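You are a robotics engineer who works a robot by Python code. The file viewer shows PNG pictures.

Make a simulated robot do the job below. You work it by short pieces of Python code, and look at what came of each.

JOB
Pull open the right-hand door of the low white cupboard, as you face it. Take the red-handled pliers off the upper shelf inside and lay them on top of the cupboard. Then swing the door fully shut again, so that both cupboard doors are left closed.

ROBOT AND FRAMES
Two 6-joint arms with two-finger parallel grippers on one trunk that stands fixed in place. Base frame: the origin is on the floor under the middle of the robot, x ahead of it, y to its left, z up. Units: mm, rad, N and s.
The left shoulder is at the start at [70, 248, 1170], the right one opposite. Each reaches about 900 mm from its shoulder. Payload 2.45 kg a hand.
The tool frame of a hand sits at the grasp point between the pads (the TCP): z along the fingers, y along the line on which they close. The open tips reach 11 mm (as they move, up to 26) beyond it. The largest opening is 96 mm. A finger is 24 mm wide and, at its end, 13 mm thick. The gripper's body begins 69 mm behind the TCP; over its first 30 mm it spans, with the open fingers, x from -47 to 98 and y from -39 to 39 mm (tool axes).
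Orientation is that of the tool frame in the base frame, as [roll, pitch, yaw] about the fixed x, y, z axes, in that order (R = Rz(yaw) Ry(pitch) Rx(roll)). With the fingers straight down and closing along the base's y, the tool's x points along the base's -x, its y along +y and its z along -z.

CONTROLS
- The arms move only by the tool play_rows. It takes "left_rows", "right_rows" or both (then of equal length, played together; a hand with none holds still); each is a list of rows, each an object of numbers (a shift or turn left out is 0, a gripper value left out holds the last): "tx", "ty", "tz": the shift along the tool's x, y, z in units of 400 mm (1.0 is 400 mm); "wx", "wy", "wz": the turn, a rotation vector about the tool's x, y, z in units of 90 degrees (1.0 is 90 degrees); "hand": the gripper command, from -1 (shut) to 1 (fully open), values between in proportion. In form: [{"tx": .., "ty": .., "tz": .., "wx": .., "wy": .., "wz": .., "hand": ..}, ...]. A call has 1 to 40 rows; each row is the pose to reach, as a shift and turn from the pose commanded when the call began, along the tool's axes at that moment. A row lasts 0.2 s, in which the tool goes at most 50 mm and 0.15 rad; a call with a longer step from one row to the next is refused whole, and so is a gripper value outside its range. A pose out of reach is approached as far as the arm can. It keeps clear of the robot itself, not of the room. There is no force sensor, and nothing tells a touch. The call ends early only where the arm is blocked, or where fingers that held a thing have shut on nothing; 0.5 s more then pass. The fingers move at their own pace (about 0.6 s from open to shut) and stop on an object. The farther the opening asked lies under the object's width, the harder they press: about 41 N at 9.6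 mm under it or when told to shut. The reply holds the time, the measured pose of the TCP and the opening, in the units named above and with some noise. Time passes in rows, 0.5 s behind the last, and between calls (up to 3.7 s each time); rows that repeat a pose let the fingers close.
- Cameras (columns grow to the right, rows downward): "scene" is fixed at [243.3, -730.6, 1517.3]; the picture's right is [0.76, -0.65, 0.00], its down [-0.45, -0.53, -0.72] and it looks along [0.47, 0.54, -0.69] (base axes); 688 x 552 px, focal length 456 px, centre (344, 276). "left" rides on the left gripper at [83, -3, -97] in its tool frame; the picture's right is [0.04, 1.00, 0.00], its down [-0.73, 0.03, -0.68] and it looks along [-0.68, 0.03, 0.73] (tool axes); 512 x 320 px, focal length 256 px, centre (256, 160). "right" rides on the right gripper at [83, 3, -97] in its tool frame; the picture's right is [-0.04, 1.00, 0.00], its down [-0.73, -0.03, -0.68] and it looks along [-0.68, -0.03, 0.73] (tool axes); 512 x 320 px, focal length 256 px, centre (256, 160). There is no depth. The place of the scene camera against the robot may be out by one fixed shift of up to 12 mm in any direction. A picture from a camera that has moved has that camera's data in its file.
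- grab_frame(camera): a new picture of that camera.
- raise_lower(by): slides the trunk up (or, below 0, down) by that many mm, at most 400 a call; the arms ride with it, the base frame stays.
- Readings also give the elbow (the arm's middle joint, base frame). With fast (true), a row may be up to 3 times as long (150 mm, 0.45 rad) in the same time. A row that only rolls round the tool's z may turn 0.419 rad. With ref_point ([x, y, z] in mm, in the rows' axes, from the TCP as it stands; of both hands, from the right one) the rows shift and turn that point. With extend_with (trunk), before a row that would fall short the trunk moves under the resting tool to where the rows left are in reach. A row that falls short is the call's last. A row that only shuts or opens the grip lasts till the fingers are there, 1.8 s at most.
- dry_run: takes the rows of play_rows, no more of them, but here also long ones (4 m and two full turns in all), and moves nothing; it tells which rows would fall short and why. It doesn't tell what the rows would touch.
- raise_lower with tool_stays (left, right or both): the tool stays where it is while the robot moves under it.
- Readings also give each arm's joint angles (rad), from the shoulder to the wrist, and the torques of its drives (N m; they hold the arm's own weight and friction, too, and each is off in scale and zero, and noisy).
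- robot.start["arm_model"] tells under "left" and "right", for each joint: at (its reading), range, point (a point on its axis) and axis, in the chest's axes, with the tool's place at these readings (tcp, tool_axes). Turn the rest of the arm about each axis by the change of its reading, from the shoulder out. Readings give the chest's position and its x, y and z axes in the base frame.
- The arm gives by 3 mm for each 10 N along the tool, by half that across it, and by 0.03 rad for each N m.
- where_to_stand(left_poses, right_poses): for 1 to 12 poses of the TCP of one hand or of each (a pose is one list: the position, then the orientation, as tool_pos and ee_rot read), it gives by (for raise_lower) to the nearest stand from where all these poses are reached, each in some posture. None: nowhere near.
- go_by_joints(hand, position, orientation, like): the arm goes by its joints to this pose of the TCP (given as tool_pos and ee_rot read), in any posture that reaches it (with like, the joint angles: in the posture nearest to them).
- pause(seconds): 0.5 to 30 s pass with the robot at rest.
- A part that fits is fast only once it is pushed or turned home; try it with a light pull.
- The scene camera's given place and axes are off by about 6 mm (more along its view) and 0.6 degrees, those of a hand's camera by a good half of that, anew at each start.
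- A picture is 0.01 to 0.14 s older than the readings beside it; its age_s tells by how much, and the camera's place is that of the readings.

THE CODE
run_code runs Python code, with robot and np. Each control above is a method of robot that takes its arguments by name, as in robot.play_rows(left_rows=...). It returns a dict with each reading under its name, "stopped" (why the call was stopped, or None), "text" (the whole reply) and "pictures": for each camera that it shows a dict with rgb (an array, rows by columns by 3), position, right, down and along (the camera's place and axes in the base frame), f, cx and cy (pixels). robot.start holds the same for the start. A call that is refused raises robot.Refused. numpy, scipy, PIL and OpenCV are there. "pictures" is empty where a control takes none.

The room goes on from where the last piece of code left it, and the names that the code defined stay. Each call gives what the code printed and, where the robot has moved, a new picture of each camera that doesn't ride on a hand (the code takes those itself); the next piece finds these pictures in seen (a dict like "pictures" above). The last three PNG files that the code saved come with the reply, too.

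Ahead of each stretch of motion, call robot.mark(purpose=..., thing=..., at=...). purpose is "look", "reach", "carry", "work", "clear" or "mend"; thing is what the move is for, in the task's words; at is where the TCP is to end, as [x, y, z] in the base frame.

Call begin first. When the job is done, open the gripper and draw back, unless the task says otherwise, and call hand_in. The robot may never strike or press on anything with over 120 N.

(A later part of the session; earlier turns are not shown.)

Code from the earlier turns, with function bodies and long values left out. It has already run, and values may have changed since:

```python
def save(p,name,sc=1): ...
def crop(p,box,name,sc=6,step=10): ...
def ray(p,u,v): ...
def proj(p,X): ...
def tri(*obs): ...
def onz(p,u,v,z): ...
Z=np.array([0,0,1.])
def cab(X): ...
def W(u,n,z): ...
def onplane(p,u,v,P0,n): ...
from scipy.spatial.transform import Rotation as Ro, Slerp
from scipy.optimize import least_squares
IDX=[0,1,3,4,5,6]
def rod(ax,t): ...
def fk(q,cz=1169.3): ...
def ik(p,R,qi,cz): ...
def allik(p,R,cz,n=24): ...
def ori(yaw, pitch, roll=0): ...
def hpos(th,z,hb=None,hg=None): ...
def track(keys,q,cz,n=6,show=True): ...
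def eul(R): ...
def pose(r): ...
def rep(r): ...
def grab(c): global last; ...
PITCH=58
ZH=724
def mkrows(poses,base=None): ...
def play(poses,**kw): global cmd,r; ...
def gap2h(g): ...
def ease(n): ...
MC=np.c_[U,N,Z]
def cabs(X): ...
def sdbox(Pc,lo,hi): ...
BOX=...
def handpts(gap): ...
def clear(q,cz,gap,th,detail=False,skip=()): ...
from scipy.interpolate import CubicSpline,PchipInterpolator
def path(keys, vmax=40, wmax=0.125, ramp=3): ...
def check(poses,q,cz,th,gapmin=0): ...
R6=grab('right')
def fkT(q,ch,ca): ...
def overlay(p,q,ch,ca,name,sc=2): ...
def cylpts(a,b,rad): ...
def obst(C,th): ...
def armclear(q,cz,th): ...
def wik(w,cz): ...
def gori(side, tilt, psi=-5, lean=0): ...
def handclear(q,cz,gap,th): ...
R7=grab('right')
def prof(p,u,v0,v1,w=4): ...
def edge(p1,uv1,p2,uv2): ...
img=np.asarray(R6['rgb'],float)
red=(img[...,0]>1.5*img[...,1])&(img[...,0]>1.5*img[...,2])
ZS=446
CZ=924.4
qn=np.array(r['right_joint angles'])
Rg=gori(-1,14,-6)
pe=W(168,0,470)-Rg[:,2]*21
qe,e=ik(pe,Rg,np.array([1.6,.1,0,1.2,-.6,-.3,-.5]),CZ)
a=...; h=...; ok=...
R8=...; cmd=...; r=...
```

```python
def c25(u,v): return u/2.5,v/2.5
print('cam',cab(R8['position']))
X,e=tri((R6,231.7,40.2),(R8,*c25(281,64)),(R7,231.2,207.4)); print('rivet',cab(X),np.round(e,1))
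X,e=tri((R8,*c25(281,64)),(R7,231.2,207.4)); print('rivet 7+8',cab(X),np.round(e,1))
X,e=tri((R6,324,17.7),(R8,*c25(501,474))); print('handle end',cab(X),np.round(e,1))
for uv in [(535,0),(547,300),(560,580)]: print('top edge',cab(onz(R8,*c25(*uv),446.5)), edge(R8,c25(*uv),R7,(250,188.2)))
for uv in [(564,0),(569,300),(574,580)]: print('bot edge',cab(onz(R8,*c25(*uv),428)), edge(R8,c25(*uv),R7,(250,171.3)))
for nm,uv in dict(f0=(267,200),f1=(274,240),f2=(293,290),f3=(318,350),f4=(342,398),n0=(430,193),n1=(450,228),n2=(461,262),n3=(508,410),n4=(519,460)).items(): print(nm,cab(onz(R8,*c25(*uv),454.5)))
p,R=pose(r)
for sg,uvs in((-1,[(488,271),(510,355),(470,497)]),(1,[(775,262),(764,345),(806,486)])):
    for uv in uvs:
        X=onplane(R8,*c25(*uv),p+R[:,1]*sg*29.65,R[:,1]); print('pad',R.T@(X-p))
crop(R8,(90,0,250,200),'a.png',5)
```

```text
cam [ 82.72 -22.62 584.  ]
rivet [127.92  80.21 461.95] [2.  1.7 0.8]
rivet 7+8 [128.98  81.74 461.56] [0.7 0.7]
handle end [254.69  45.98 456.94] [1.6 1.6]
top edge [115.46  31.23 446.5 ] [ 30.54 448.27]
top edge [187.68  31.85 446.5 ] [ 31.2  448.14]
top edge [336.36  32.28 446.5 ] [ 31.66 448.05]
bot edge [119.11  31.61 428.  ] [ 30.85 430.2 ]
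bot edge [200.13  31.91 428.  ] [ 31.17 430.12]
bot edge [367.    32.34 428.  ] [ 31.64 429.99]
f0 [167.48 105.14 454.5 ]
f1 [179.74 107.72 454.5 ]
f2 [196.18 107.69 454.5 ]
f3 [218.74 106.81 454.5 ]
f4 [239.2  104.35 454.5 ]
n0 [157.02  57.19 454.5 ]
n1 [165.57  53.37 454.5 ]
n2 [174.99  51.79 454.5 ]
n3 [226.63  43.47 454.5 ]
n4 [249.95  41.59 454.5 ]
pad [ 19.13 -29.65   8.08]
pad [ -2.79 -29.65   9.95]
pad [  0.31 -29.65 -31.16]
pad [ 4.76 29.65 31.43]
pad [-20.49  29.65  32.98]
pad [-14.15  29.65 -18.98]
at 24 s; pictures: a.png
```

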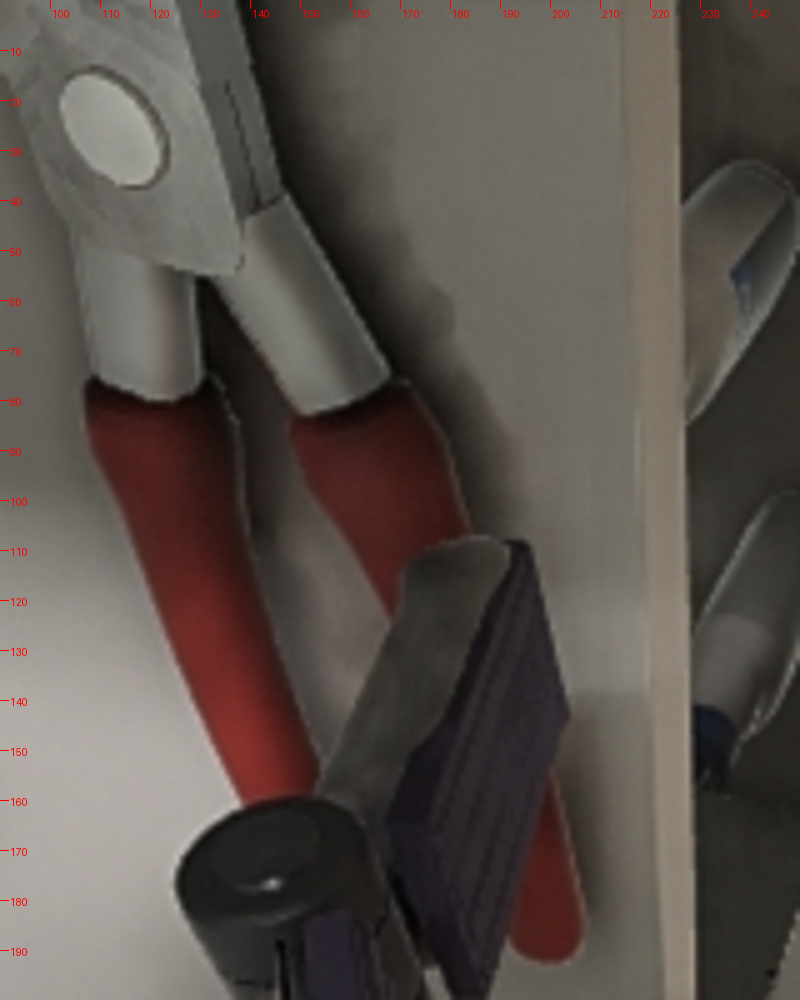

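```python
ZS=448; BOX['shelf']=([15,29.5,ZS-18],[580,400,ZS]); BOX['pliers']=([85,45,ZS],[260,101.5,ZS+15.5])
def tipz(g): return 8+np.sqrt(52**2-(g/2-12)**2)-37.5
def farpose(u,n,z,tilt,lean,gap):
    R=gori(-1,tilt,-6,lean); return W(u,n,z)-R@[0,-gap/2,tipz(gap)],R,float(gap2h(gap))
f0=cab(cmd[0]+cmd[1]@[0,-59.3/2,tipz(59.3)]); print(f0)
qn=np.array(r['right_joint angles'])
for tilt in (13,15,18):
  for lean in (-6,-3,0):
    p,R,h=farpose(175,108,452.5,tilt,lean,86); q,e=ik(p,R,qn,CZ); print(tilt,lean,cab(fk(q,CZ)[2][5]).round(),armclear(q,CZ,90),'near tip',cab(p+R@[0,43,tipz(86)]),handclear(q,CZ,86,90))
S8=grab('scene'); print('door corner',cab(onz(S8,205.5-.8,408-1.2,797)),cab(onz(S8,203.5-.8,416-1.2,797)))
print('model vs reading, elbow',fk(qe,CZ)[2][3],r['right_elbow'])
```

```text
[170.97  28.23 478.71]
13 -6 [143.  20. 655.] (9, 'foreblock-door') near tip [166.24  24.66 433.15] {'side': 30, 'shelf': 3, 'pliers': 3}
13 -3 [154.  19. 656.] (12, 'foreblock-door') near tip [166.24  24.66 433.15] {'side': 36, 'shelf': 3, 'pliers': 3}
13 0 [166.  17. 656.] (12, 'elbow-door') near tip [166.24  24.66 433.15] {'side': 42, 'shelf': 3, 'pliers': 3}
15 -6 [142.  13. 652.] (12, 'foreblock-door') near tip [166.32  25.39 430.24] {'side': 30, 'shelf': 3, 'pliers': 3}
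15 -3 [153.  12. 652.] (15, 'foreblock-door') near tip [166.32  25.39 430.24] {'side': 36, 'shelf': 3, 'pliers': 3}
15 0 [165.  10. 653.] (16, 'foreblock-door') near tip [166.32  25.39 430.24] {'side': 41, 'shelf': 3, 'pliers': 3}
18 -6 [141.   3. 646.] (14, 'foreblock-door') near tip [166.45  26.66 425.92] {'side': 30, 'shelf': 2, 'pliers': 3}
18 -3 [152.   1. 647.] (17, 'foreblock-door') near tip [166.45  26.66 425.92] {'side': 35, 'shelf': 2, 'pliers': 3}
18 0 [164.   0. 647.] (20, 'foreblock-door') near tip [166.45  26.66 425.92] {'side': 41, 'shelf': 3, 'pliers': 3}
door corner [   8.92 -300.54  797.  ] [  -6.39 -299.54  797.  ]
model vs reading, elbow [ 441.31 -302.4   951.84] [442.2, -302.8, 958.9]
at 24 s; pictures: none, as the robot has not moved
```

```python
def fpath(keys,n):
    K=np.array(keys,float); tt=np.r_[0,np.cumsum(np.linalg.norm(np.diff(K[:,:3],axis=0),axis=1))]
    return [farpose(*k) for k in PchipInterpolator(tt,K)(ease(n)*tt[-1])]
PP=fpath([[*f0,14,0,59.3],[174,85,478,15,0,86],[175,103,475,15,0,88],[175,108.5,464,15,0,88]],7)
q=qn
for p,R,h in PP:
    q,e=ik(p,R,q,CZ); g=48*(h+1); print(cab(p+R@[0,-g/2,tipz(g)]).round(),cab(p+R@[0,g/2,tipz(g)]).round(),armclear(q,CZ,90),handclear(q,CZ,g,90))
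robot.mark(purpose='reach',thing='red-handled pliers',at=farpose(175,108.5,452.5,15,0,88)[0].tolist())
play(PP); R9=grab('right'); save(R9,'a.png',2.5); print(r['right_elbow'])
```

```text
[171.  33. 479.] [165. -28. 463.] (60, 'wrist-top') {'shelf': 30, 'pliers': 16, 'door': 39}
[172.  45. 479.] [165. -23. 461.] (59, 'wrist-top') {'shelf': 30, 'pliers': 15, 'door': 39}
[173.  62. 478.] [165. -14. 458.] (56, 'fore-top') {'side': 41, 'shelf': 30, 'pliers': 14, 'door': 40}
[174.  82. 478.] [165.  -0. 456.] (47, 'fore-top') {'side': 40, 'shelf': 29, 'pliers': 14, 'door': 44}
[175. 100. 476.] [166.  15. 453.] (39, 'foreblock-door') {'side': 41, 'shelf': 15, 'pliers': 12}
[175. 107. 469.] [166.  23. 446.] (29, 'foreblock-door') {'side': 41, 'shelf': 6, 'pliers': 8}
[175. 108. 464.] [166.  24. 441.] (24, 'foreblock-door') {'side': 41, 'shelf': 5, 'pliers': 6}
t 26.2 stopped None tcp [ 702.9 -397.2  463.9] cab [171.88  63.03 463.9 ] gap 88.6 q [1.546, 0.195, 0.0, 0.848, -0.246, -0.475, -0.878] tq [25.22, -1.1, 0.06, -6.02, -0.11, 0.28, -0.04] chest [4.2, -0.9, 924.3]
  dev cab [ 1.63 -0.25  0.19] rot [-0.003, -0.003, 0.002]
[438.1, -320.9, 887.6]
at 26 s; pictures: scene, a.png
```

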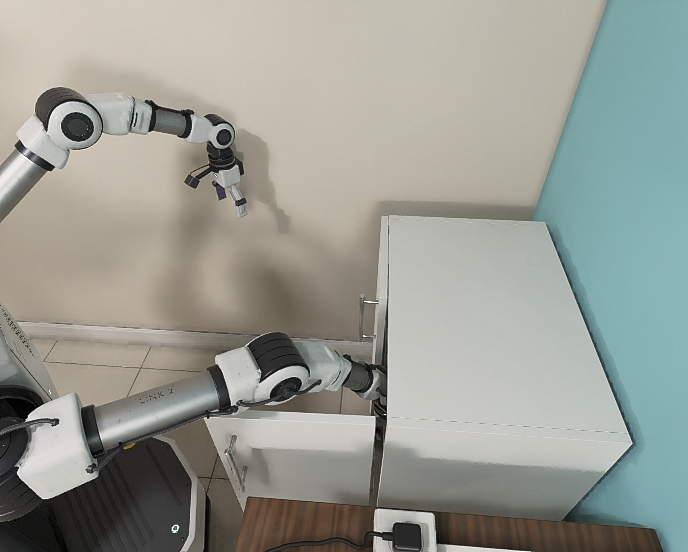

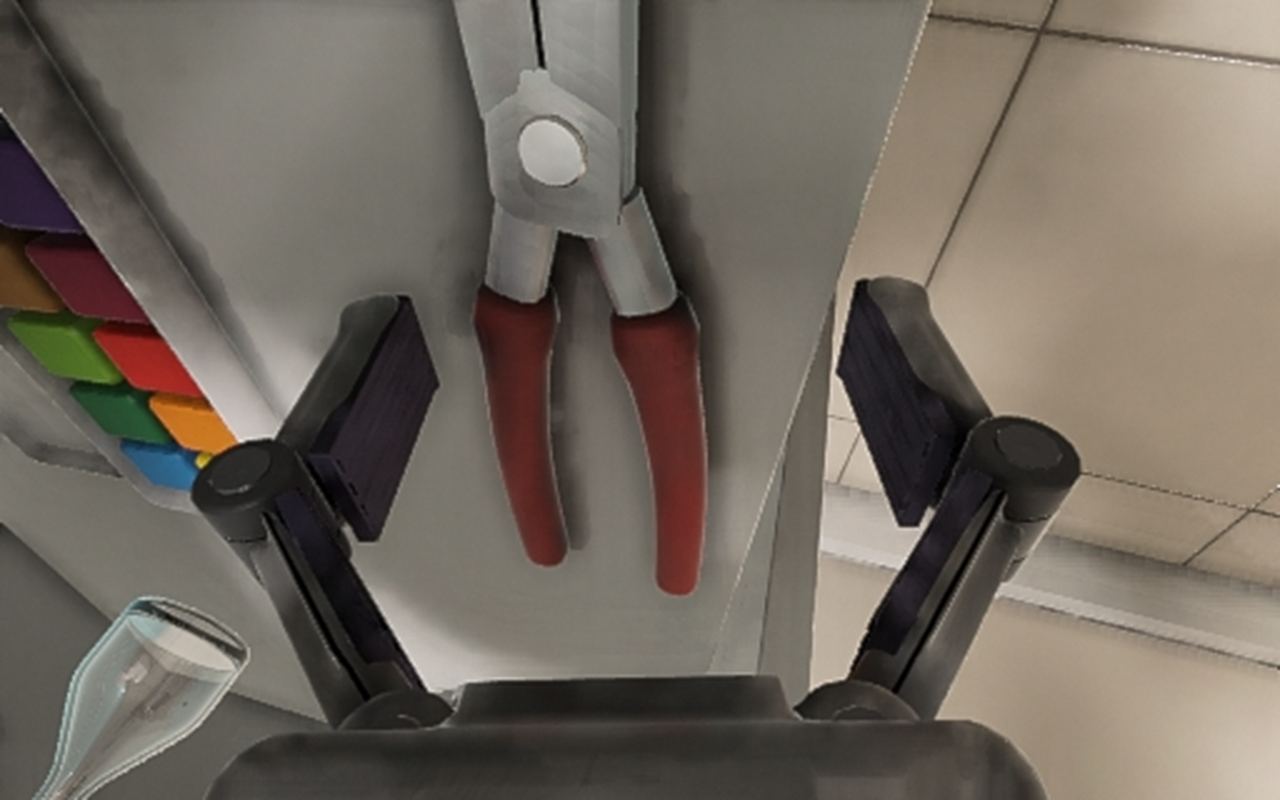

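```python
X,e=tri((R8,*c25(281,64)),(R9,*c25(551,152))); print('rivet 8+9',cab(X),np.round(e,1))
for a,b in [((535,0),(895,110)),((547,300),(800,400)),((556,480),(745,560))]: print('edge',edge(R8,c25(*a),R9,c25(*b)),cab(onz(R9,*c25(*b),448)))
for nm,uv in dict(f1=(474,318),f2=(486,400),f3=(503,480),n1=(699,328),n2=(704,400),n3=(708,480)).items(): print(nm,cab(onz(R9,*c25(*uv),456)))
p,R=pose(r)
for sg,uvs in((-1,[(410,297),(439,384)]),(1,[(857,281),(836,370)])):
    for uv,x in zip(uvs,(11,-11)):
        X=onplane(R9,*c25(*uv),p+R[:,1]*sg*44.3,R[:,1]); X2=onplane(R9,*c25(*uv),p+R[:,0]*x,R[:,0]); print('pad',R.T@(X-p),cab(X),'|',R.T@(X2-p),cab(X2))
```

```text
rivet 8+9 [129.22  80.63 463.41] [0.2 0.2]
edge [ 30.22 449.09] [120.52  30.08 448.  ]
edge [ 30.27 450.48] [183.26  29.95 448.  ]
edge [ 30.7  449.36] [249.87  30.53 448.  ]
f1 [173.24 103.   456.  ]
f2 [198.51 103.11 456.  ]
f3 [229.53 101.59 456.  ]
n1 [163.25  53.92 456.  ]
n2 [182.11  50.4  456.  ]
n3 [208.22  45.92 456.  ]
pad [ 15.54 -44.3    7.39] [161.03 109.11 468.03] | [ 11.   -47.45  14.37] [166.06 113.45 462.11]
pad [ -6.86 -44.3    7.28] [183.3  106.77 468.21] | [-11.   -46.46  12.07] [187.78 109.64 464.15]
pad [11.   44.3  14.82] [156.97  25.33 438.21] | [11.   44.3  14.83] [156.97  25.33 438.21]
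pad [-13.31  44.3   15.56] [181.17  23.   437.57] | [-11.    43.32  12.87] [178.9   23.51 440.41]
at 26 s; pictures: none, as the robot has not moved
```

```python
PP=[farpose(175,108.5,458,15,0,88),farpose(175,107.5,453.3,15,0,88)]
for t in np.linspace(0,1,7)[1:]:
    g=88-36*t; tl=15-6*t
    PP.append(farpose(175-4*t,23.8+g*np.cos(np.radians(tl))*.9945,453,tl,0,g))
PP.append((PP[-1][0],PP[-1][1],-1.0))
q=np.array(r['right_joint angles'])
for p,R,h in PP[:-1]:
    q,e=ik(p,R,q,CZ); g=48*(h+1); print(cab(p+R@[0,-g/2,tipz(g)]).round(1),cab(p+R@[0,g/2,tipz(g)]).round(1),armclear(q,CZ,90))
robot.mark(purpose='reach',thing='red-handled pliers',at=PP[-1][0].tolist())
play(PP); R10=grab('right'); save(R10,'a.png',2.5)
```

```text
[175.  108.5 458. ] [166.1  24.  435.2] (20, 'foreblock-door')
[175.  107.5 453.3] [166.1  23.  430.5] (17, 'foreblock-door')
[174.3 102.9 453. ] [166.   23.8 433.2] (19, 'foreblock-door')
[173.7  97.4 453. ] [165.9  23.8 435.9] (22, 'foreblock-door')
[173.   91.9 453. ] [165.8  23.8 438.4] (24, 'foreblock-door')
[172.3  86.3 453. ] [165.8  23.8 440.8] (27, 'foreblock-door')
[171.7  80.6 453. ] [165.7  23.8 442.9] (28, 'foreblock-door')
[171.   74.9 453. ] [165.6  23.8 444.9] (29, 'foreblock-door')
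t 28.8 stopped None tcp [ 687.  -387.6  469.5] cab [167.47  44.98 469.5 ] gap 48.1 q [1.573, 0.201, 0.0, 0.874, -0.134, -0.552, -0.984] tq [22.13, -1.67, -0.13, -4.12, 0.24, -0.5, -0.11] chest [4.0, -0.9, 924.3]
  dev cab [-0.51 -1.15  0.24] rot [0.006, -0.004, 0.001]
at 29 s; pictures: scene, a.png
```

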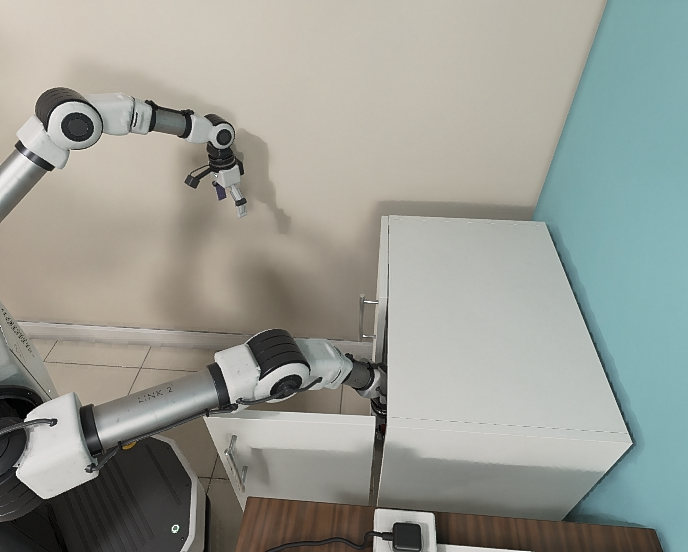

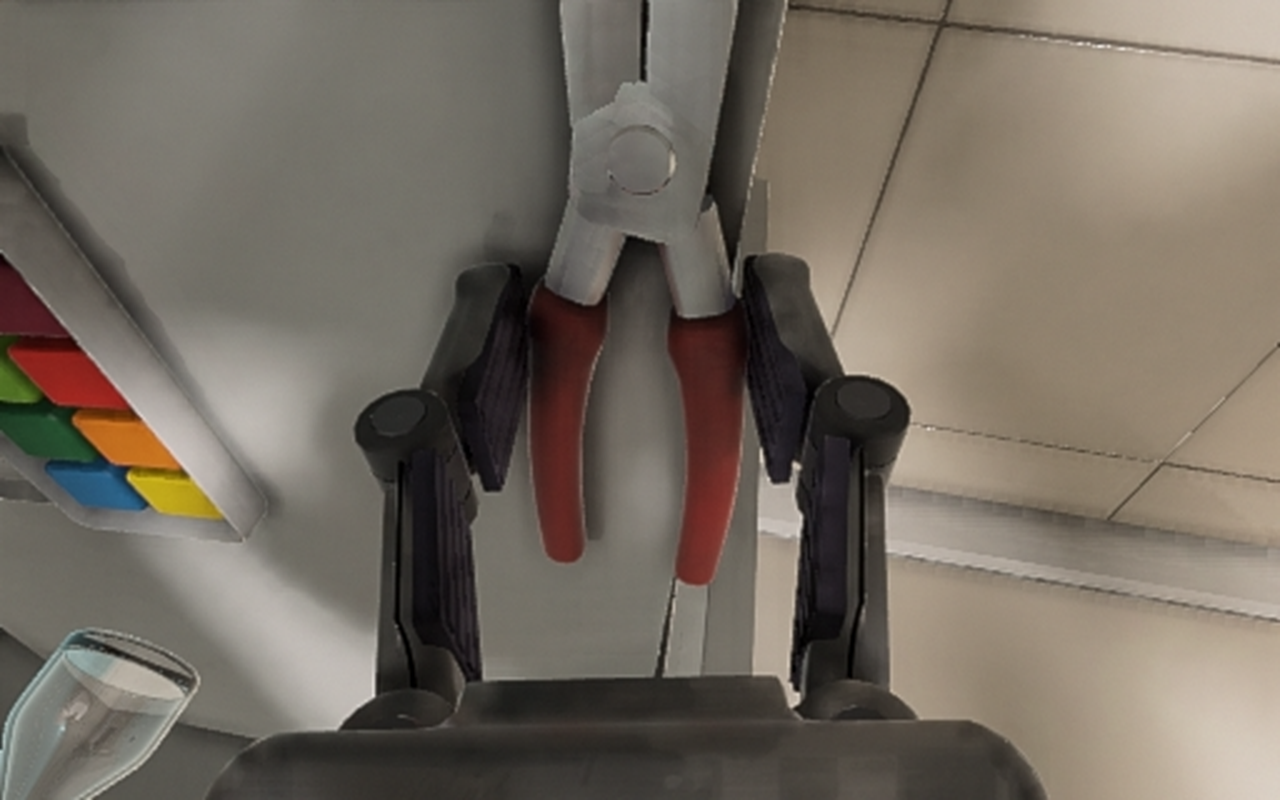

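```python
GR=(cmd[0].copy(),cmd[1].copy()); ZG=469.4
robot.mark(purpose='carry',thing='red-handled pliers',at=W(150,110,818).tolist())
PP=[(GR[0]+Z*22*t,GR[1],None) for t in ease(3)]
q,e=ik(PP[-1][0],GR[1],q,CZ); print(armclear(q,CZ,90))
play(PP); R11=grab('right'); save(R11,'a.png',2.5)
```

```text
(21, 'fore-top')
t 29.8 stopped None tcp [ 687.4 -388.4  491.2] cab [167.18  45.83 491.2 ] gap 48.1 q [1.635, 0.208, 0.0, 0.939, -0.155, -0.552, -0.974] tq [25.94, -0.55, 0.09, -5.99, -0.1, 0.39, -0.04] chest [5.4, -0.3, 924.7]
  dev cab [-0.8  -0.3  -0.06] rot [0.003, -0.004, -0.002]
at 30 s; pictures: scene, a.png
```

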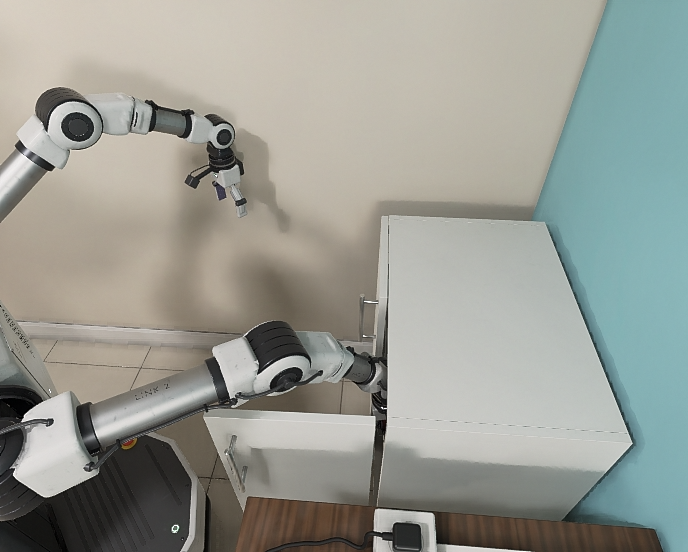

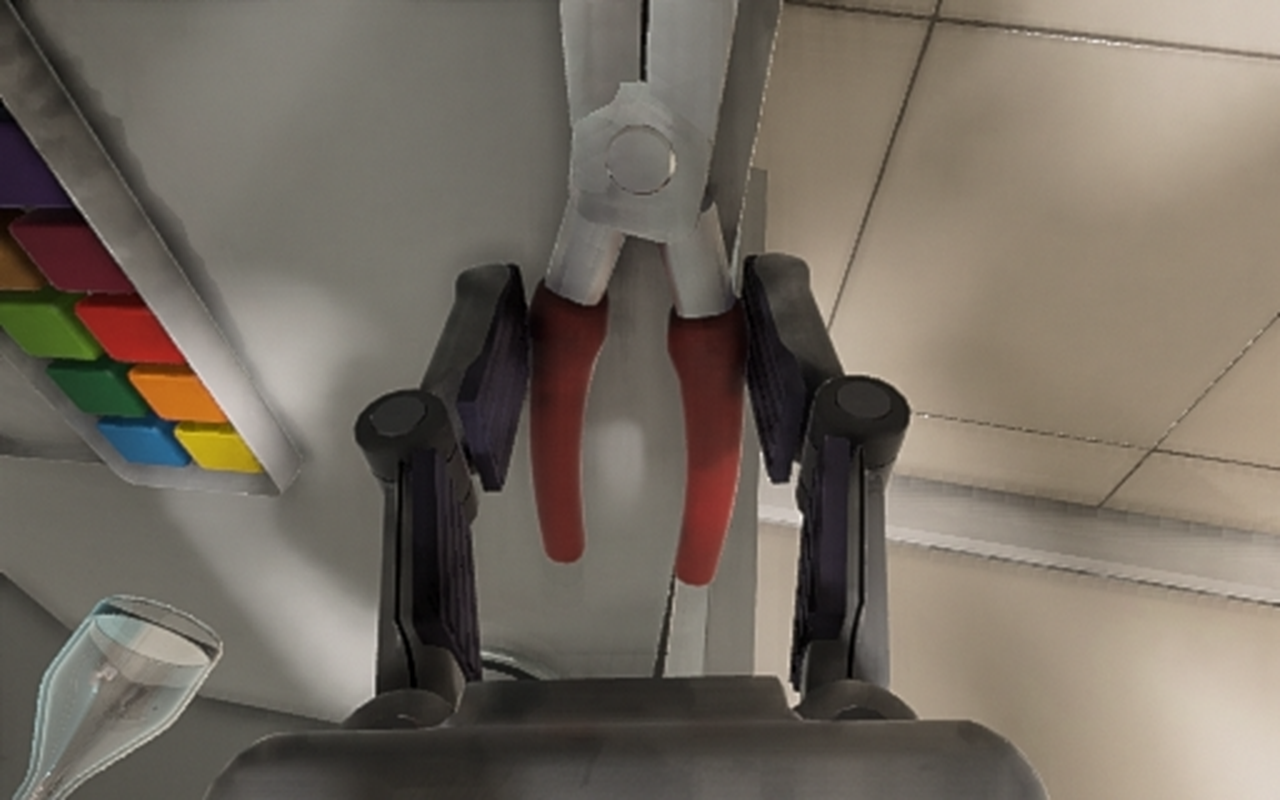

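```python
BOX.pop('pliers',None)
def gpath(keys,n):
    K=np.array(keys,float); tt=np.r_[0,np.cumsum(np.linalg.norm(np.diff(K[:,:3],axis=0),axis=1))]
    return [(W(*k[:3]),gori(-1,k[3],k[4]),None) for k in PchipInterpolator(tt,K)(ease(n)*tt[-1])]
PL=np.array([[88,0,22],[45,14,22],[45,-14,22],[-92,28,22],[-92,-28,22]],float)
def chk(PP,q,cz,g,th=90,pl=True):
    for p,R,h in PP:
        q2,e=ik(p,R,q,cz); print(cab(p).round(),'e%.0f'%e,q2[IDX],'dq%.2f'%np.abs(q2-q).max(),armclear(q2,cz,th),handclear(q2,cz,g,th),int(min(v.min() for v in obst(cabs(p+PL@R.T),th).values())) if pl else ''); q=q2
    return q
c0=cab(cmd[0])
PO=gpath([[*c0,9,-6],[168,0,499,6,-6],[168,-45,515,3,-6],[168,-60,550,2,-6]],8)
q=chk(PO,np.array(r['right_joint angles']),CZ,48)
for cz in (960,1000,1050,1100,1169): print(cz,armclear(q,cz,90),handclear(q,cz,48,90))
PT_=gpath([[168,-60,795,2,-6],[165,-42,845,2,-6],[152,25,858,2,-6],[138,88,850,2,-6],[135,100,832,2,-6]],9)
q=chk(PT_,q,1169.5,48)
```

```text
[168.  41. 492.] e0 [ 1.62  0.2   0.91 -0.15 -0.58 -0.97] dq0.03 (23, 'fore-top') {'side': 40, 'shelf': 21} 19
[168.  27. 494.] e0 [ 1.65  0.19  0.99 -0.15 -0.55 -0.96] dq0.07 (28, 'fore-top') {'side': 41, 'shelf': 27} 23
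[168.   6. 498.] e0 [ 1.7   0.18  1.08 -0.15 -0.52 -0.94] dq0.10 (36, 'fore-top') {'side': 42, 'shelf': 30, 'door': 41} 29
[168. -20. 504.] e0 [ 1.75  0.16  1.19 -0.15 -0.49 -0.92] dq0.11 (39, 'wrist-top') {'shelf': 39, 'door': 41} 34
[168. -43. 514.] e0 [ 1.79  0.14  1.29 -0.13 -0.46 -0.91] dq0.09 (42, 'wrist-top') {'door': 42} 40
[168. -54. 529.] e0 [ 1.84  0.13  1.35 -0.13 -0.46 -0.91] dq0.06 (39, 'wrist-top') {'door': 42} 47
[168. -59. 544.] e0 [ 1.88  0.13  1.39 -0.13 -0.47 -0.9 ] dq0.04 (36, 'wrist-top') {'door': 42} 51
[168. -60. 550.] e0 [ 1.9   0.13  1.4  -0.13 -0.47 -0.9 ] dq0.01 (34, 'wrist-top') {'door': 42} 52
960 (31, 'wrist-top') {'door': 42}
1000 (39, 'wrist-top') {'top': 42, 'door': 42}
1050 (44, 'flange-top') {'top': 38, 'door': 42}
1100 (60, 'flange-top') {'top': 31}
1169 (118, 'flange-top') {'top': 30}
[168. -59. 803.] e0 [ 1.92  0.13  1.41 -0.14 -0.48 -0.9 ] dq0.02 (125, 'flange-top') {'top': 34} 51
[167. -55. 824.] e0 [ 1.96  0.14  1.42 -0.15 -0.51 -0.9 ] dq0.04 (144, 'flange-top') {'top': 33} 49
[165. -42. 845.] e0 [ 1.99  0.16  1.4  -0.16 -0.56 -0.91] dq0.05 (162, 'flange-top') {'top': 35} 47
[160. -14. 854.] e0 [ 1.98  0.2   1.31 -0.16 -0.63 -0.95] dq0.09 (169, 'flange-top') {'top': 34} 36
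[152.  25. 858.] e0 [ 1.93  0.25  1.15 -0.15 -0.74 -1.02] dq0.16 (171, 'flange-top') {'top': 38} 37
[144.  61. 856.] e0 [ 1.85  0.28  0.97 -0.12 -0.84 -1.09] dq0.18 (168, 'flange-top') {'top': 33} 34
[138.  86. 851.] e0 [ 1.77  0.3   0.8  -0.09 -0.93 -1.14] dq0.17 (163, 'flange-top') {'top': 28} 29
[136.  97. 839.] e0 [ 1.7   0.31  0.69 -0.06 -0.97 -1.17] dq0.11 (151, 'flange-top') {'top': 16} 17
[135. 100. 832.] e0 [ 1.67  0.31  0.65 -0.05 -0.99 -1.17] dq0.04 (144, 'flange-top') {'top': 10} 11
at 30 s; pictures: none, as the robot has not moved
```

```python
robot.mark(purpose='carry',thing='red-handled pliers',at=W(135,100,821).tolist())
PO=gpath([[*c0,9,-6],[168,0,498,6,-6],[168,-52,515,3,-6],[168,-70,550,2,-6]],8)
play(PO); R12=grab('right'); save(R12,'a.png',1.5)
if r['stopped'] is None and r['right_finger_gap']>44:
    r=robot.raise_lower(by=245); rep(r); cmd=(cmd[0]+Z*245,cmd[1]); R13=grab('right'); save(R13,'b.png',2.5)
    if r['stopped'] is None and r['right_finger_gap']>44 and np.linalg.norm(pose(r)[0]-cmd[0])<5:
        play(gpath([[168,-70,795,2,-6],[165,-48,845,2,-6],[152,25,858,2,-6],[138,88,851,2,-6],[135,100,835,2,-6]],10))
        R14=grab('right'); save(R14,'c.png',2.5)
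```

```text
t 31.9 stopped None tcp [ 605.9 -303.2  549.7] cab [170.11 -72.03 549.7 ] gap 48.1 q [1.92, 0.119, 0.0, 1.457, -0.133, -0.433, -0.885] tq [24.43, -1.49, -0.09, -5.21, 0.14, 0.08, -0.1] chest [5.3, -0.1, 924.7]
  dev cab [ 2.11 -2.03 -0.3 ] rot [-0.004, -0.002, -0.001]
t 35.5 stopped None tcp [ 607.1 -304.   793.3] cab [170.39 -70.62 793.3 ] gap 48.1 q [1.923, 0.119, 0.0, 1.464, -0.134, -0.428, -0.883] tq [24.97, -1.29, -0.05, -4.35, -0.02, 0.09, -0.09] chest [6.2, -0.2, 1170.0]
t 38.6 stopped None tcp [ 703.4 -447.7  832.6] cab [136.43  99.   832.6 ] gap 48.1 q [1.719, 0.314, 0.0, 0.735, -0.066, -0.942, -1.168] tq [26.95, -2.8, 0.18, -7.53, -0.03, 0.23, -0.03] chest [6.6, -0.9, 1171.1]
  dev cab [ 1.43 -1.   -2.4 ] rot [-0.004, -0.002, -0.001]
at 39 s; pictures: scene, a.png, b.png, c.png
```

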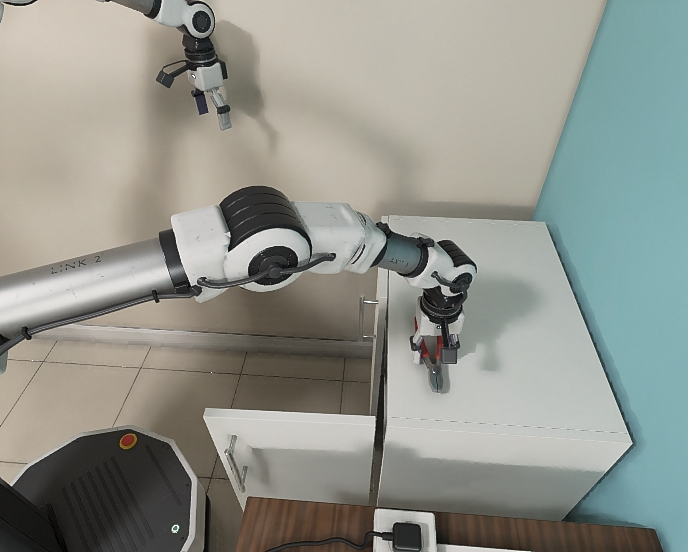

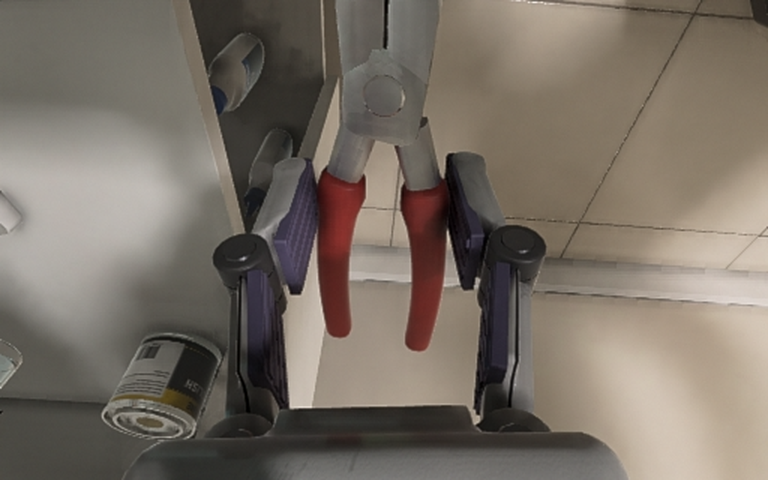

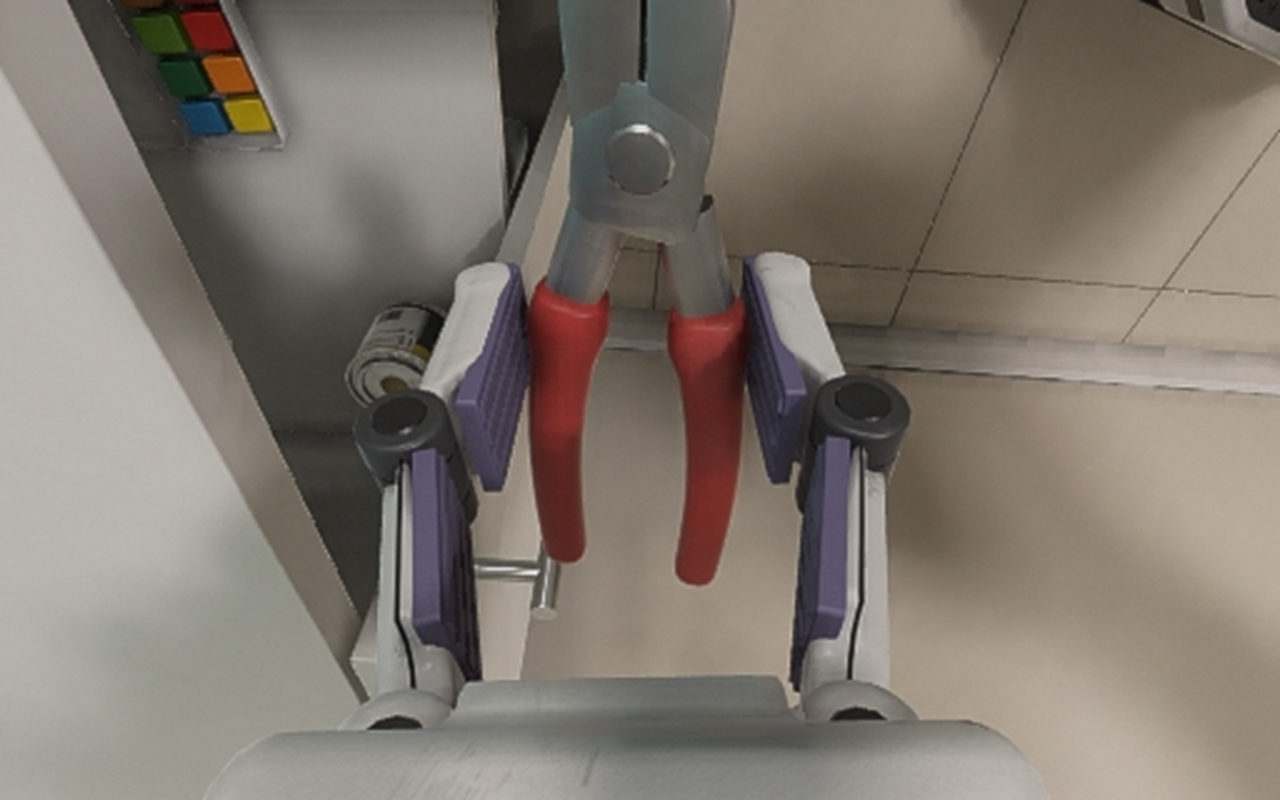

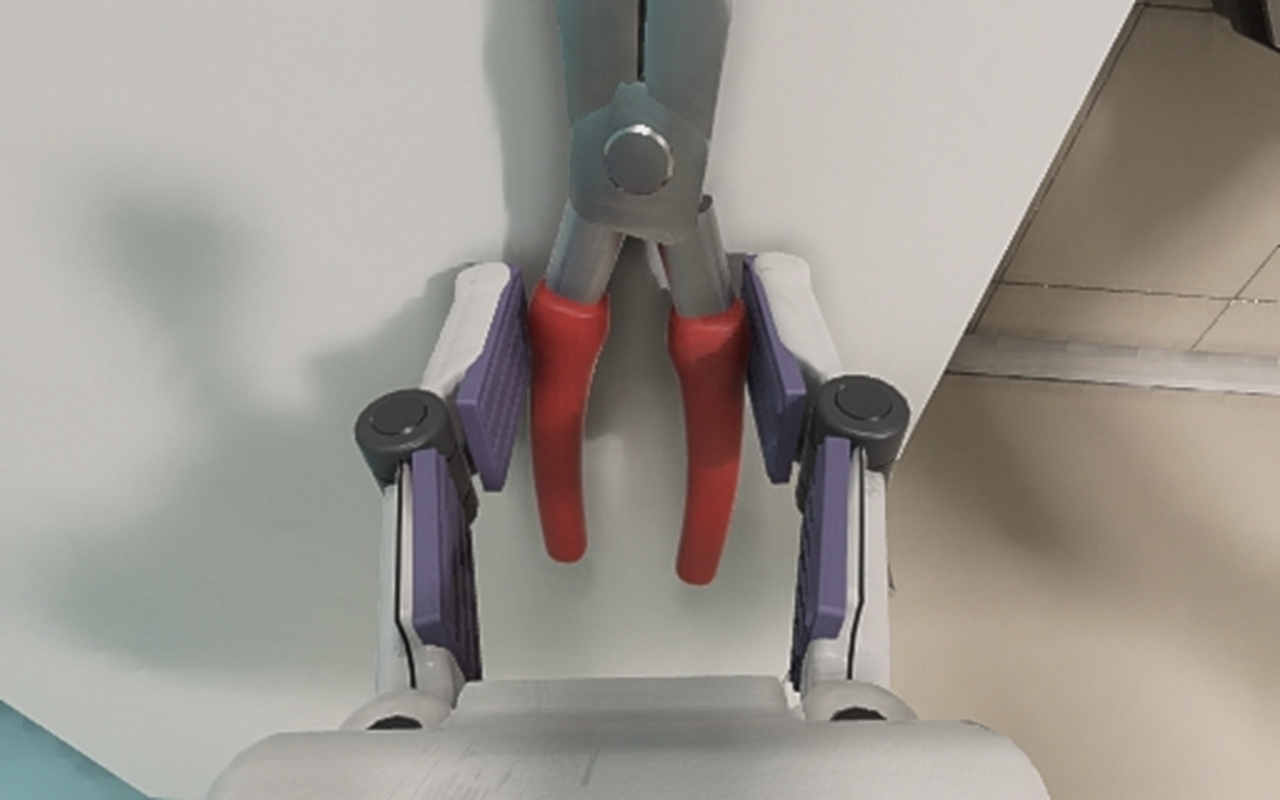

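```python
for a,b in [((0,72),(1135,0)),((130,295),(1060,148)),((300,588),(980,305))]: print(edge(R13,c25(*a),R14,c25(*b)))
crop(R13,(0,0,160,290),'a.png',3)
```

```text
[ 19.31 800.07]
[ 18.99 799.84]
[ 18.39 799.16]
at 39 s; pictures: a.png
```

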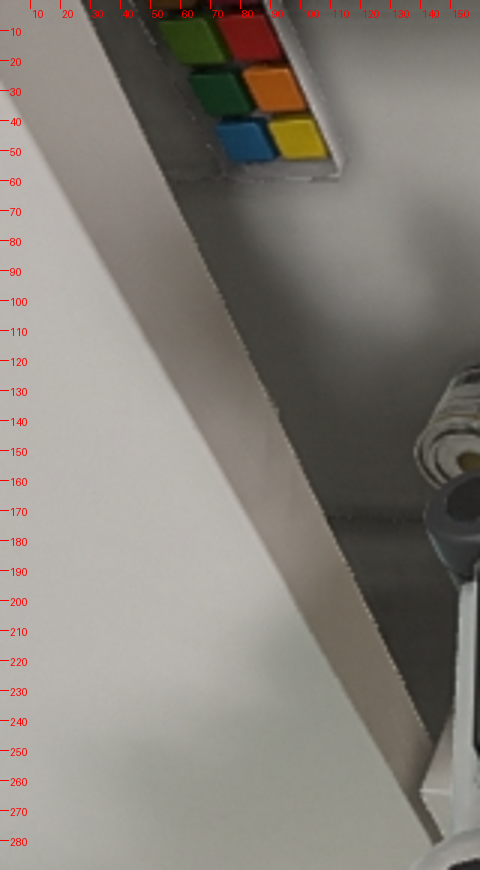

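```python
p0_,Rp=cmd[0].copy(),cmd[1].copy()
robot.mark(purpose='carry',thing='red-handled pliers',at=(p0_-Z*11).tolist())
play([(p0_-Z*11*t,Rp,None) for t in ease(3)]); R15=grab('right'); save(R15,'a.png',2)
pp=cmd[0].copy()
PP=[(pp,Rp,gap2h(66))]+gpath([[135,100,824,2,-6],[135,99,846,2,-6],[128,82,875,2,-6]],4)
robot.mark(purpose='clear',thing='red-handled pliers',at=PP[-1][0].tolist())
play(PP); R16=grab('right'); save(R16,'b.png',2)
```

```text
t 39.6 stopped None tcp [ 703.7 -447.5  825.9] cab [136.78  99.07 825.9 ] gap 48.1 q [1.689, 0.312, 0.0, 0.696, -0.056, -0.953, -1.173] tq [22.67, -1.62, 0.33, -5.35, -0.1, 0.1, -0.05] chest [5.2, 0.1, 1170.0]
  dev cab [ 1.78 -0.93  1.9 ] rot [-0.004, -0.002, -0.001]
t 41.8 stopped None tcp [ 685.9 -439.9  873.3] cab [129.61  81.09 873.3 ] gap 66.3 q [1.888, 0.328, 0.0, 0.967, -0.143, -0.876, -1.117] tq [24.01, -3.1, -0.22, -6.86, 0.08, 0.07, -0.08] chest [6.5, -0.4, 1169.8]
  dev cab [ 1.61 -0.91 -1.7 ] rot [-0.004, -0.0, -0.001]
at 42 s; pictures: scene, a.png, b.png
```

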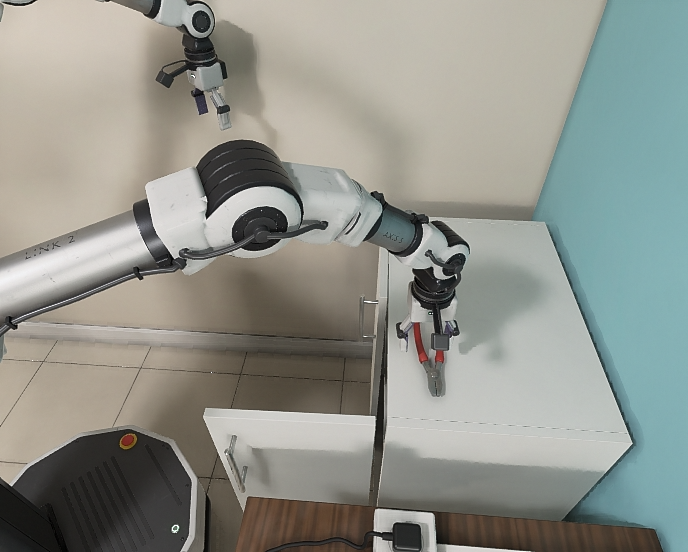

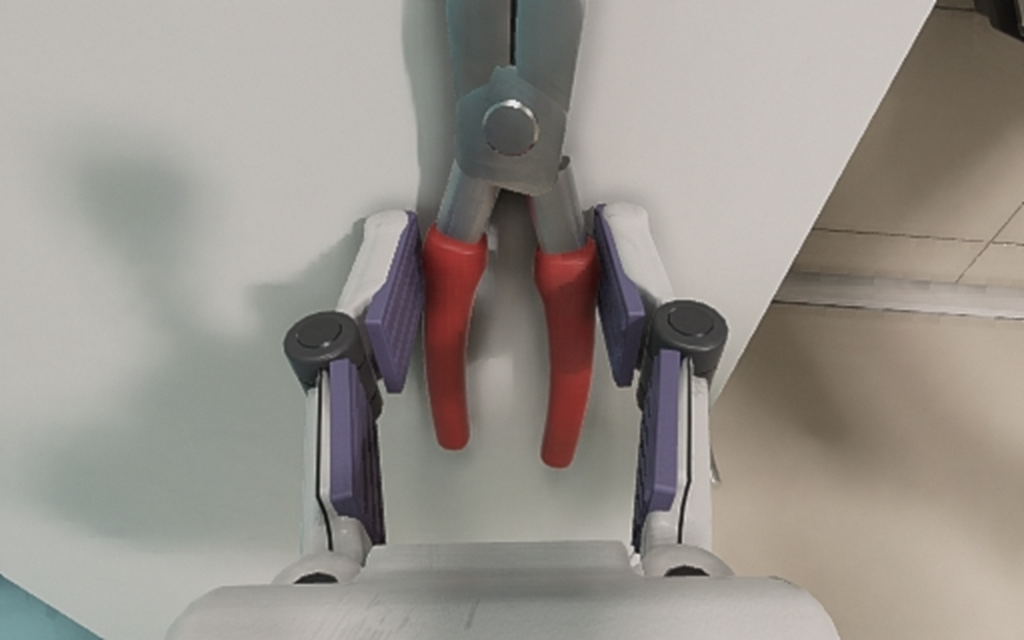

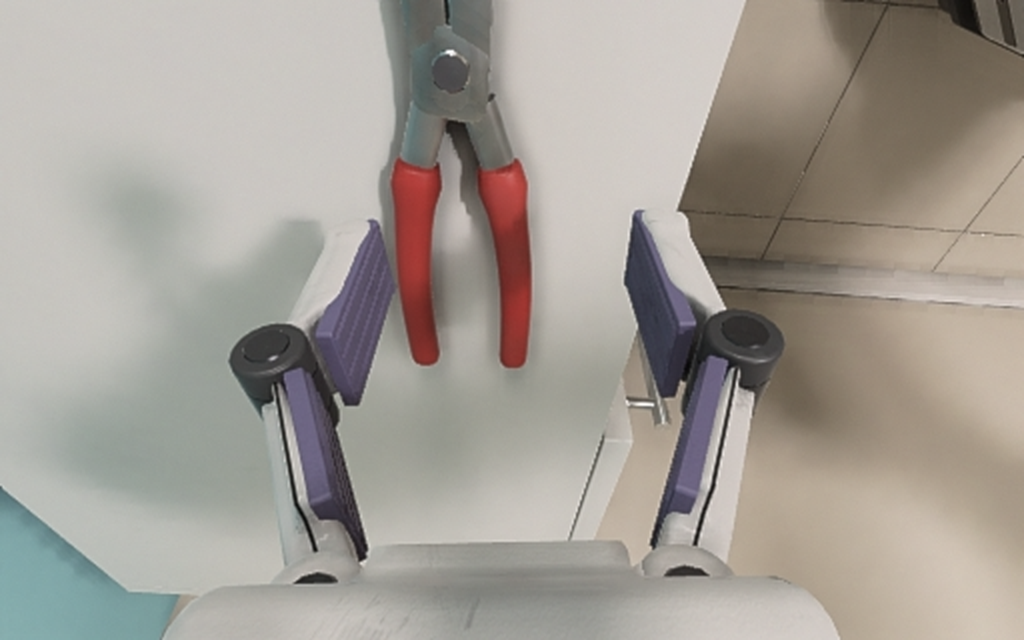

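```python
S16=seen['scene']; crop(S16,(195,395,275,500),'a.png',8)
print('predicted handle top',proj(S16,W(-42.7,-255.3,752))+[.8,1.2])
BOX['top']=([-3,17,781],[598,425,801]); BOX['pliers']=([45,65,800],[232,130,816])
qn=np.array(r['right_joint angles'])
for tgt,pit in (([-52,-252,790],66),([-50,-245,815],70)):
    pe=W(*tgt);Re=ori(90,pit,180); qe,e=ik(pe,Re,np.array([2.02,.93,0,2.4,-.02,.53,-1.61]),1169.8); print(qe,e)
    for t in np.linspace(0,1,13):
        q=qn+(qe-qn)*t; print(round(t,2),cab(fk(q,1169.8)[0]).round(),handclear(q,1169.8,66,90.5))
```

```text
predicted handle top [228.  449.9]
[ 2.07  1.08  0.    2.42  0.06  0.49 -1.84] 1.512944273753859e-12
0.0 [125.  76. 878.] {'pliers': 44}
0.08 [ 97.  67. 853.] {'top': 31, 'pliers': 18}
0.17 [ 71.  52. 830.] {'top': 9, 'side': 42, 'pliers': -5, 'door': 44}
0.25 [ 47.  33. 809.] {'top': -11, 'side': 22, 'pliers': -10, 'door': 14}
0.33 [ 25.  10. 792.] {'top': -14, 'side': -1, 'pliers': 6, 'door': -8}
0.42 [  7. -17. 778.] {'socket': 22, 'top': -11, 'side': -13, 'pliers': 37, 'door': -14}
0.5 [ -9. -47. 767.] {'socket': 24, 'top': 3, 'side': 3, 'door': -13}
0.58 [-22. -79. 760.] {'top': 38, 'side': 38, 'door': 0}
0.67 [ -32. -113.  758.] {'door': 9}
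0.75 [ -39. -148.  759.] {'door': 16}
0.83 [ -45. -183.  765.] {'door': 22, 'handle': 18}
0.92 [ -49. -218.  776.] {'door': 26, 'handle': 2}
1.0 [ -52. -252.  790.] {'door': 28, 'handle': 32}
[ 2.21  1.09  0.    2.45  0.44  0.52 -2.14] 4.5112648448076296e-13
0.0 [125.  76. 878.] {'pliers': 44}
0.08 [103.  66. 859.] {'top': 37, 'pliers': 23}
0.17 [ 82.  53. 842.] {'top': 20, 'pliers': 6}
0.25 [ 63.  36. 827.] {'top': 6, 'side': 39, 'pliers': -8, 'door': 35}
0.33 [ 45.  16. 814.] {'top': -6, 'side': 22, 'pliers': 1, 'door': 16}
0.42 [ 29.  -8. 804.] {'socket': 44, 'top': -16, 'side': 5, 'pliers': 22, 'door': 1}
0.5 [ 14. -35. 797.] {'socket': 36, 'top': 3, 'side': 3, 'door': -11}
0.58 [  1. -64. 792.] {'top': 24, 'side': 26, 'door': -11}
0.67 [-10. -97. 790.] {'door': -11}
0.75 [ -21. -131.  791.] {'door': -1}
0.83 [ -31. -168.  795.] {'door': 7, 'handle': 42}
0.92 [ -41. -206.  803.] {'door': 17, 'handle': 30}
1.0 [ -50. -245.  815.] {'door': 28}
at 42 s; pictures: a.png
```

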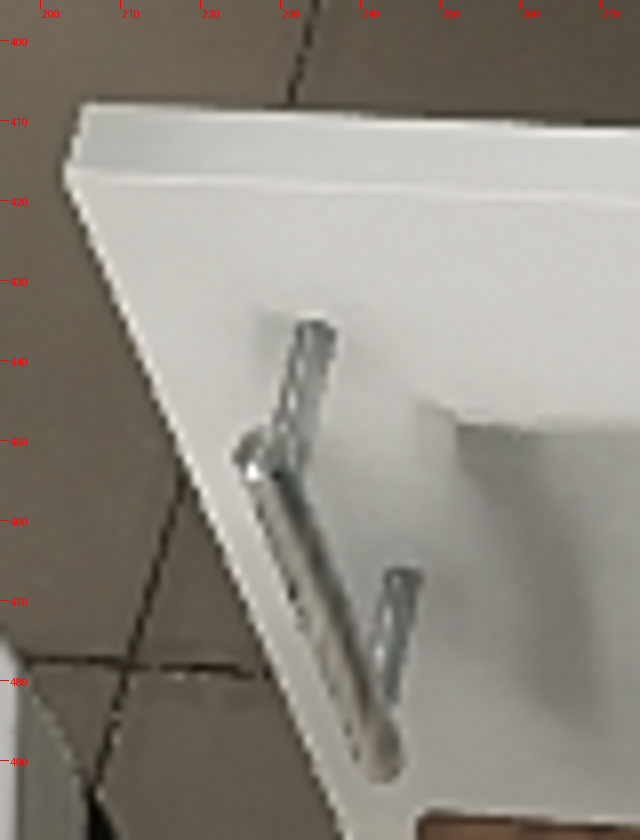

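```python
CZ=1169.8
qa,e=ik(cmd[0],cmd[1],qn,CZ); HGRASP=W(-42.5,-254.5,724); RH=ori(90.3,58,180)
qb,e=ik(HGRASP,RH,np.array([1.72,.83,0,2.24,-.75,.69,-.99]),CZ); print(qa,qb)
K=np.array([[*cab(cmd[0]),qa[4],qa[5],66],[55,-60,868,-0.12,-0.35,60],[0,-160,855,-0.12,0.08,54],[-40,-228,830,-0.12,0.36,50],[-48,-252,778,-0.35,0.52,46],[*cab(HGRASP),qb[4],qb[5],42]])
tt=np.r_[0,np.cumsum(np.linalg.norm(np.diff(K[:,:3],axis=0),axis=1))]; F=PchipInterpolator(tt,K)
PP=[];q=qa.copy();QS=[]
for t in ease(17):
    k=F(t*tt[-1]); yd=cmd[1][:,0]*(1-t)+np.r_[RH[:2,0]/np.linalg.norm(RH[:2,0]),0]*t
    def f(x):
        p,R,_=fk(np.array([x[0],x[1],0,x[2],k[3],k[4],x[3]]),CZ); return np.r_[p-W(*k[:3]),200*R[:,1]@yd]
    o=least_squares(f,q[[0,1,3,6]]); q=np.array([o.x[0],o.x[1],0,o.x[2],k[3],k[4],o.x[3]]); p,R,_=fk(q,CZ); R=Ro.from_matrix(R).as_matrix()
    PP.append((p,R,float(gap2h(k[5])))); QS.append(q)
    print(cab(p).round(),q[IDX],(MC.T@R[:,2]).round(2),handclear(q,CZ,k[5],90.5))
print(max(np.linalg.norm(a[0]-b[0]) for a,b in zip(PP,PP[1:])),max(Ro.from_matrix(a[1].T@b[1]).magnitude() for a,b in zip(PP,PP[1:])))
SW=[(hpos(t,ZH),ori(t,PITCH,180),None) for t in 90-90*ease(20)]
print(robot.dry_run(right_rows=mkrows(PP+SW))['text'])
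```

```text
[ 1.86  0.32  0.    0.91 -0.13 -0.91 -1.13] [ 1.72  0.84  0.    2.24 -0.75  0.68 -1.  ]
[126.  78. 875.] [ 1.87  0.33  0.94 -0.13 -0.89 -1.13] [ 0.01  0.03 -1.  ] {'pliers': 40}
[121.  68. 875.] [ 1.9   0.34  1.01 -0.13 -0.85 -1.13] [ 0.02  0.02 -1.  ] {'pliers': 39}
[112.  50. 874.] [ 1.96  0.36  1.13 -0.13 -0.79 -1.13] [ 0.05 -0.   -1.  ] {'pliers': 38}
[100.  27. 874.] [ 2.02  0.4   1.28 -0.12 -0.7  -1.14] [ 0.08 -0.03 -1.  ] {'pliers': 36}
[ 86.  -1. 872.] [ 2.09  0.45  1.45 -0.12 -0.59 -1.16] [ 0.14 -0.05 -0.99] {'pliers': 42}
[ 69. -34. 870.] [ 2.16  0.52  1.63 -0.12 -0.46 -1.2 ] [ 0.22 -0.06 -0.97] {}
[ 50. -69. 867.] [ 2.23  0.65  1.81 -0.12 -0.31 -1.27] [ 0.32 -0.08 -0.94] {}
[  30. -107.  863.] [ 2.29  0.85  1.99 -0.12 -0.15 -1.41] [ 0.48 -0.07 -0.88] {}
[   9. -145.  858.] [ 2.37  1.28  2.15 -0.12  0.01 -1.79] [ 0.71 -0.   -0.7 ] {'door': 37}
[  -3. -181.  842.] [ 2.37  1.61  2.26 -0.12  0.17 -2.23] [ 0.81  0.11 -0.58] {'door': 16}
[ -18. -217.  825.] [ 2.29  1.66  2.35 -0.12  0.3  -2.31] [ 0.77  0.14 -0.62] {'door': 1, 'handle': 43}
[ -36. -239.  811.] [ 2.22  1.73  2.4  -0.16  0.41 -2.4 ] [ 0.74  0.18 -0.65] {'door': 8, 'handle': 28}
[ -48. -251.  785.] [ 2.02  1.2   2.39 -0.31  0.5  -1.68] [ 0.55  0.04 -0.83] {'door': 21, 'handle': 17}
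[ -47. -253.  760.] [ 1.89  0.98  2.34 -0.47  0.58 -1.36] [ 0.49  0.02 -0.87] {'door': 21, 'handle': 14}
[ -45. -254.  740.] [ 1.79  0.89  2.29 -0.62  0.63 -1.17] [ 0.5   0.01 -0.87] {'table': 44, 'door': 19, 'handle': 14}
[ -43. -254.  728.] [ 1.74  0.85  2.25 -0.72  0.67 -1.04] [ 0.52  0.   -0.85] {'table': 36, 'door': 16, 'handle': 13}
[ -42. -255.  724.] [ 1.72  0.84  2.24 -0.75  0.68 -1.  ] [ 0.53 -0.   -0.85] {'table': 34, 'door': 15, 'handle': 13}
43.37183567220516 0.34090166768324737
right hand would fall short: row 9, 10 (row 9: the arm can't take that pose from this posture; short by 8.0 mm and 0.052 rad; another posture of the arm reaches the last pose; with extend_with the robot looks for a place from which the rows are in reach)
at 42 s; pictures: scene
```

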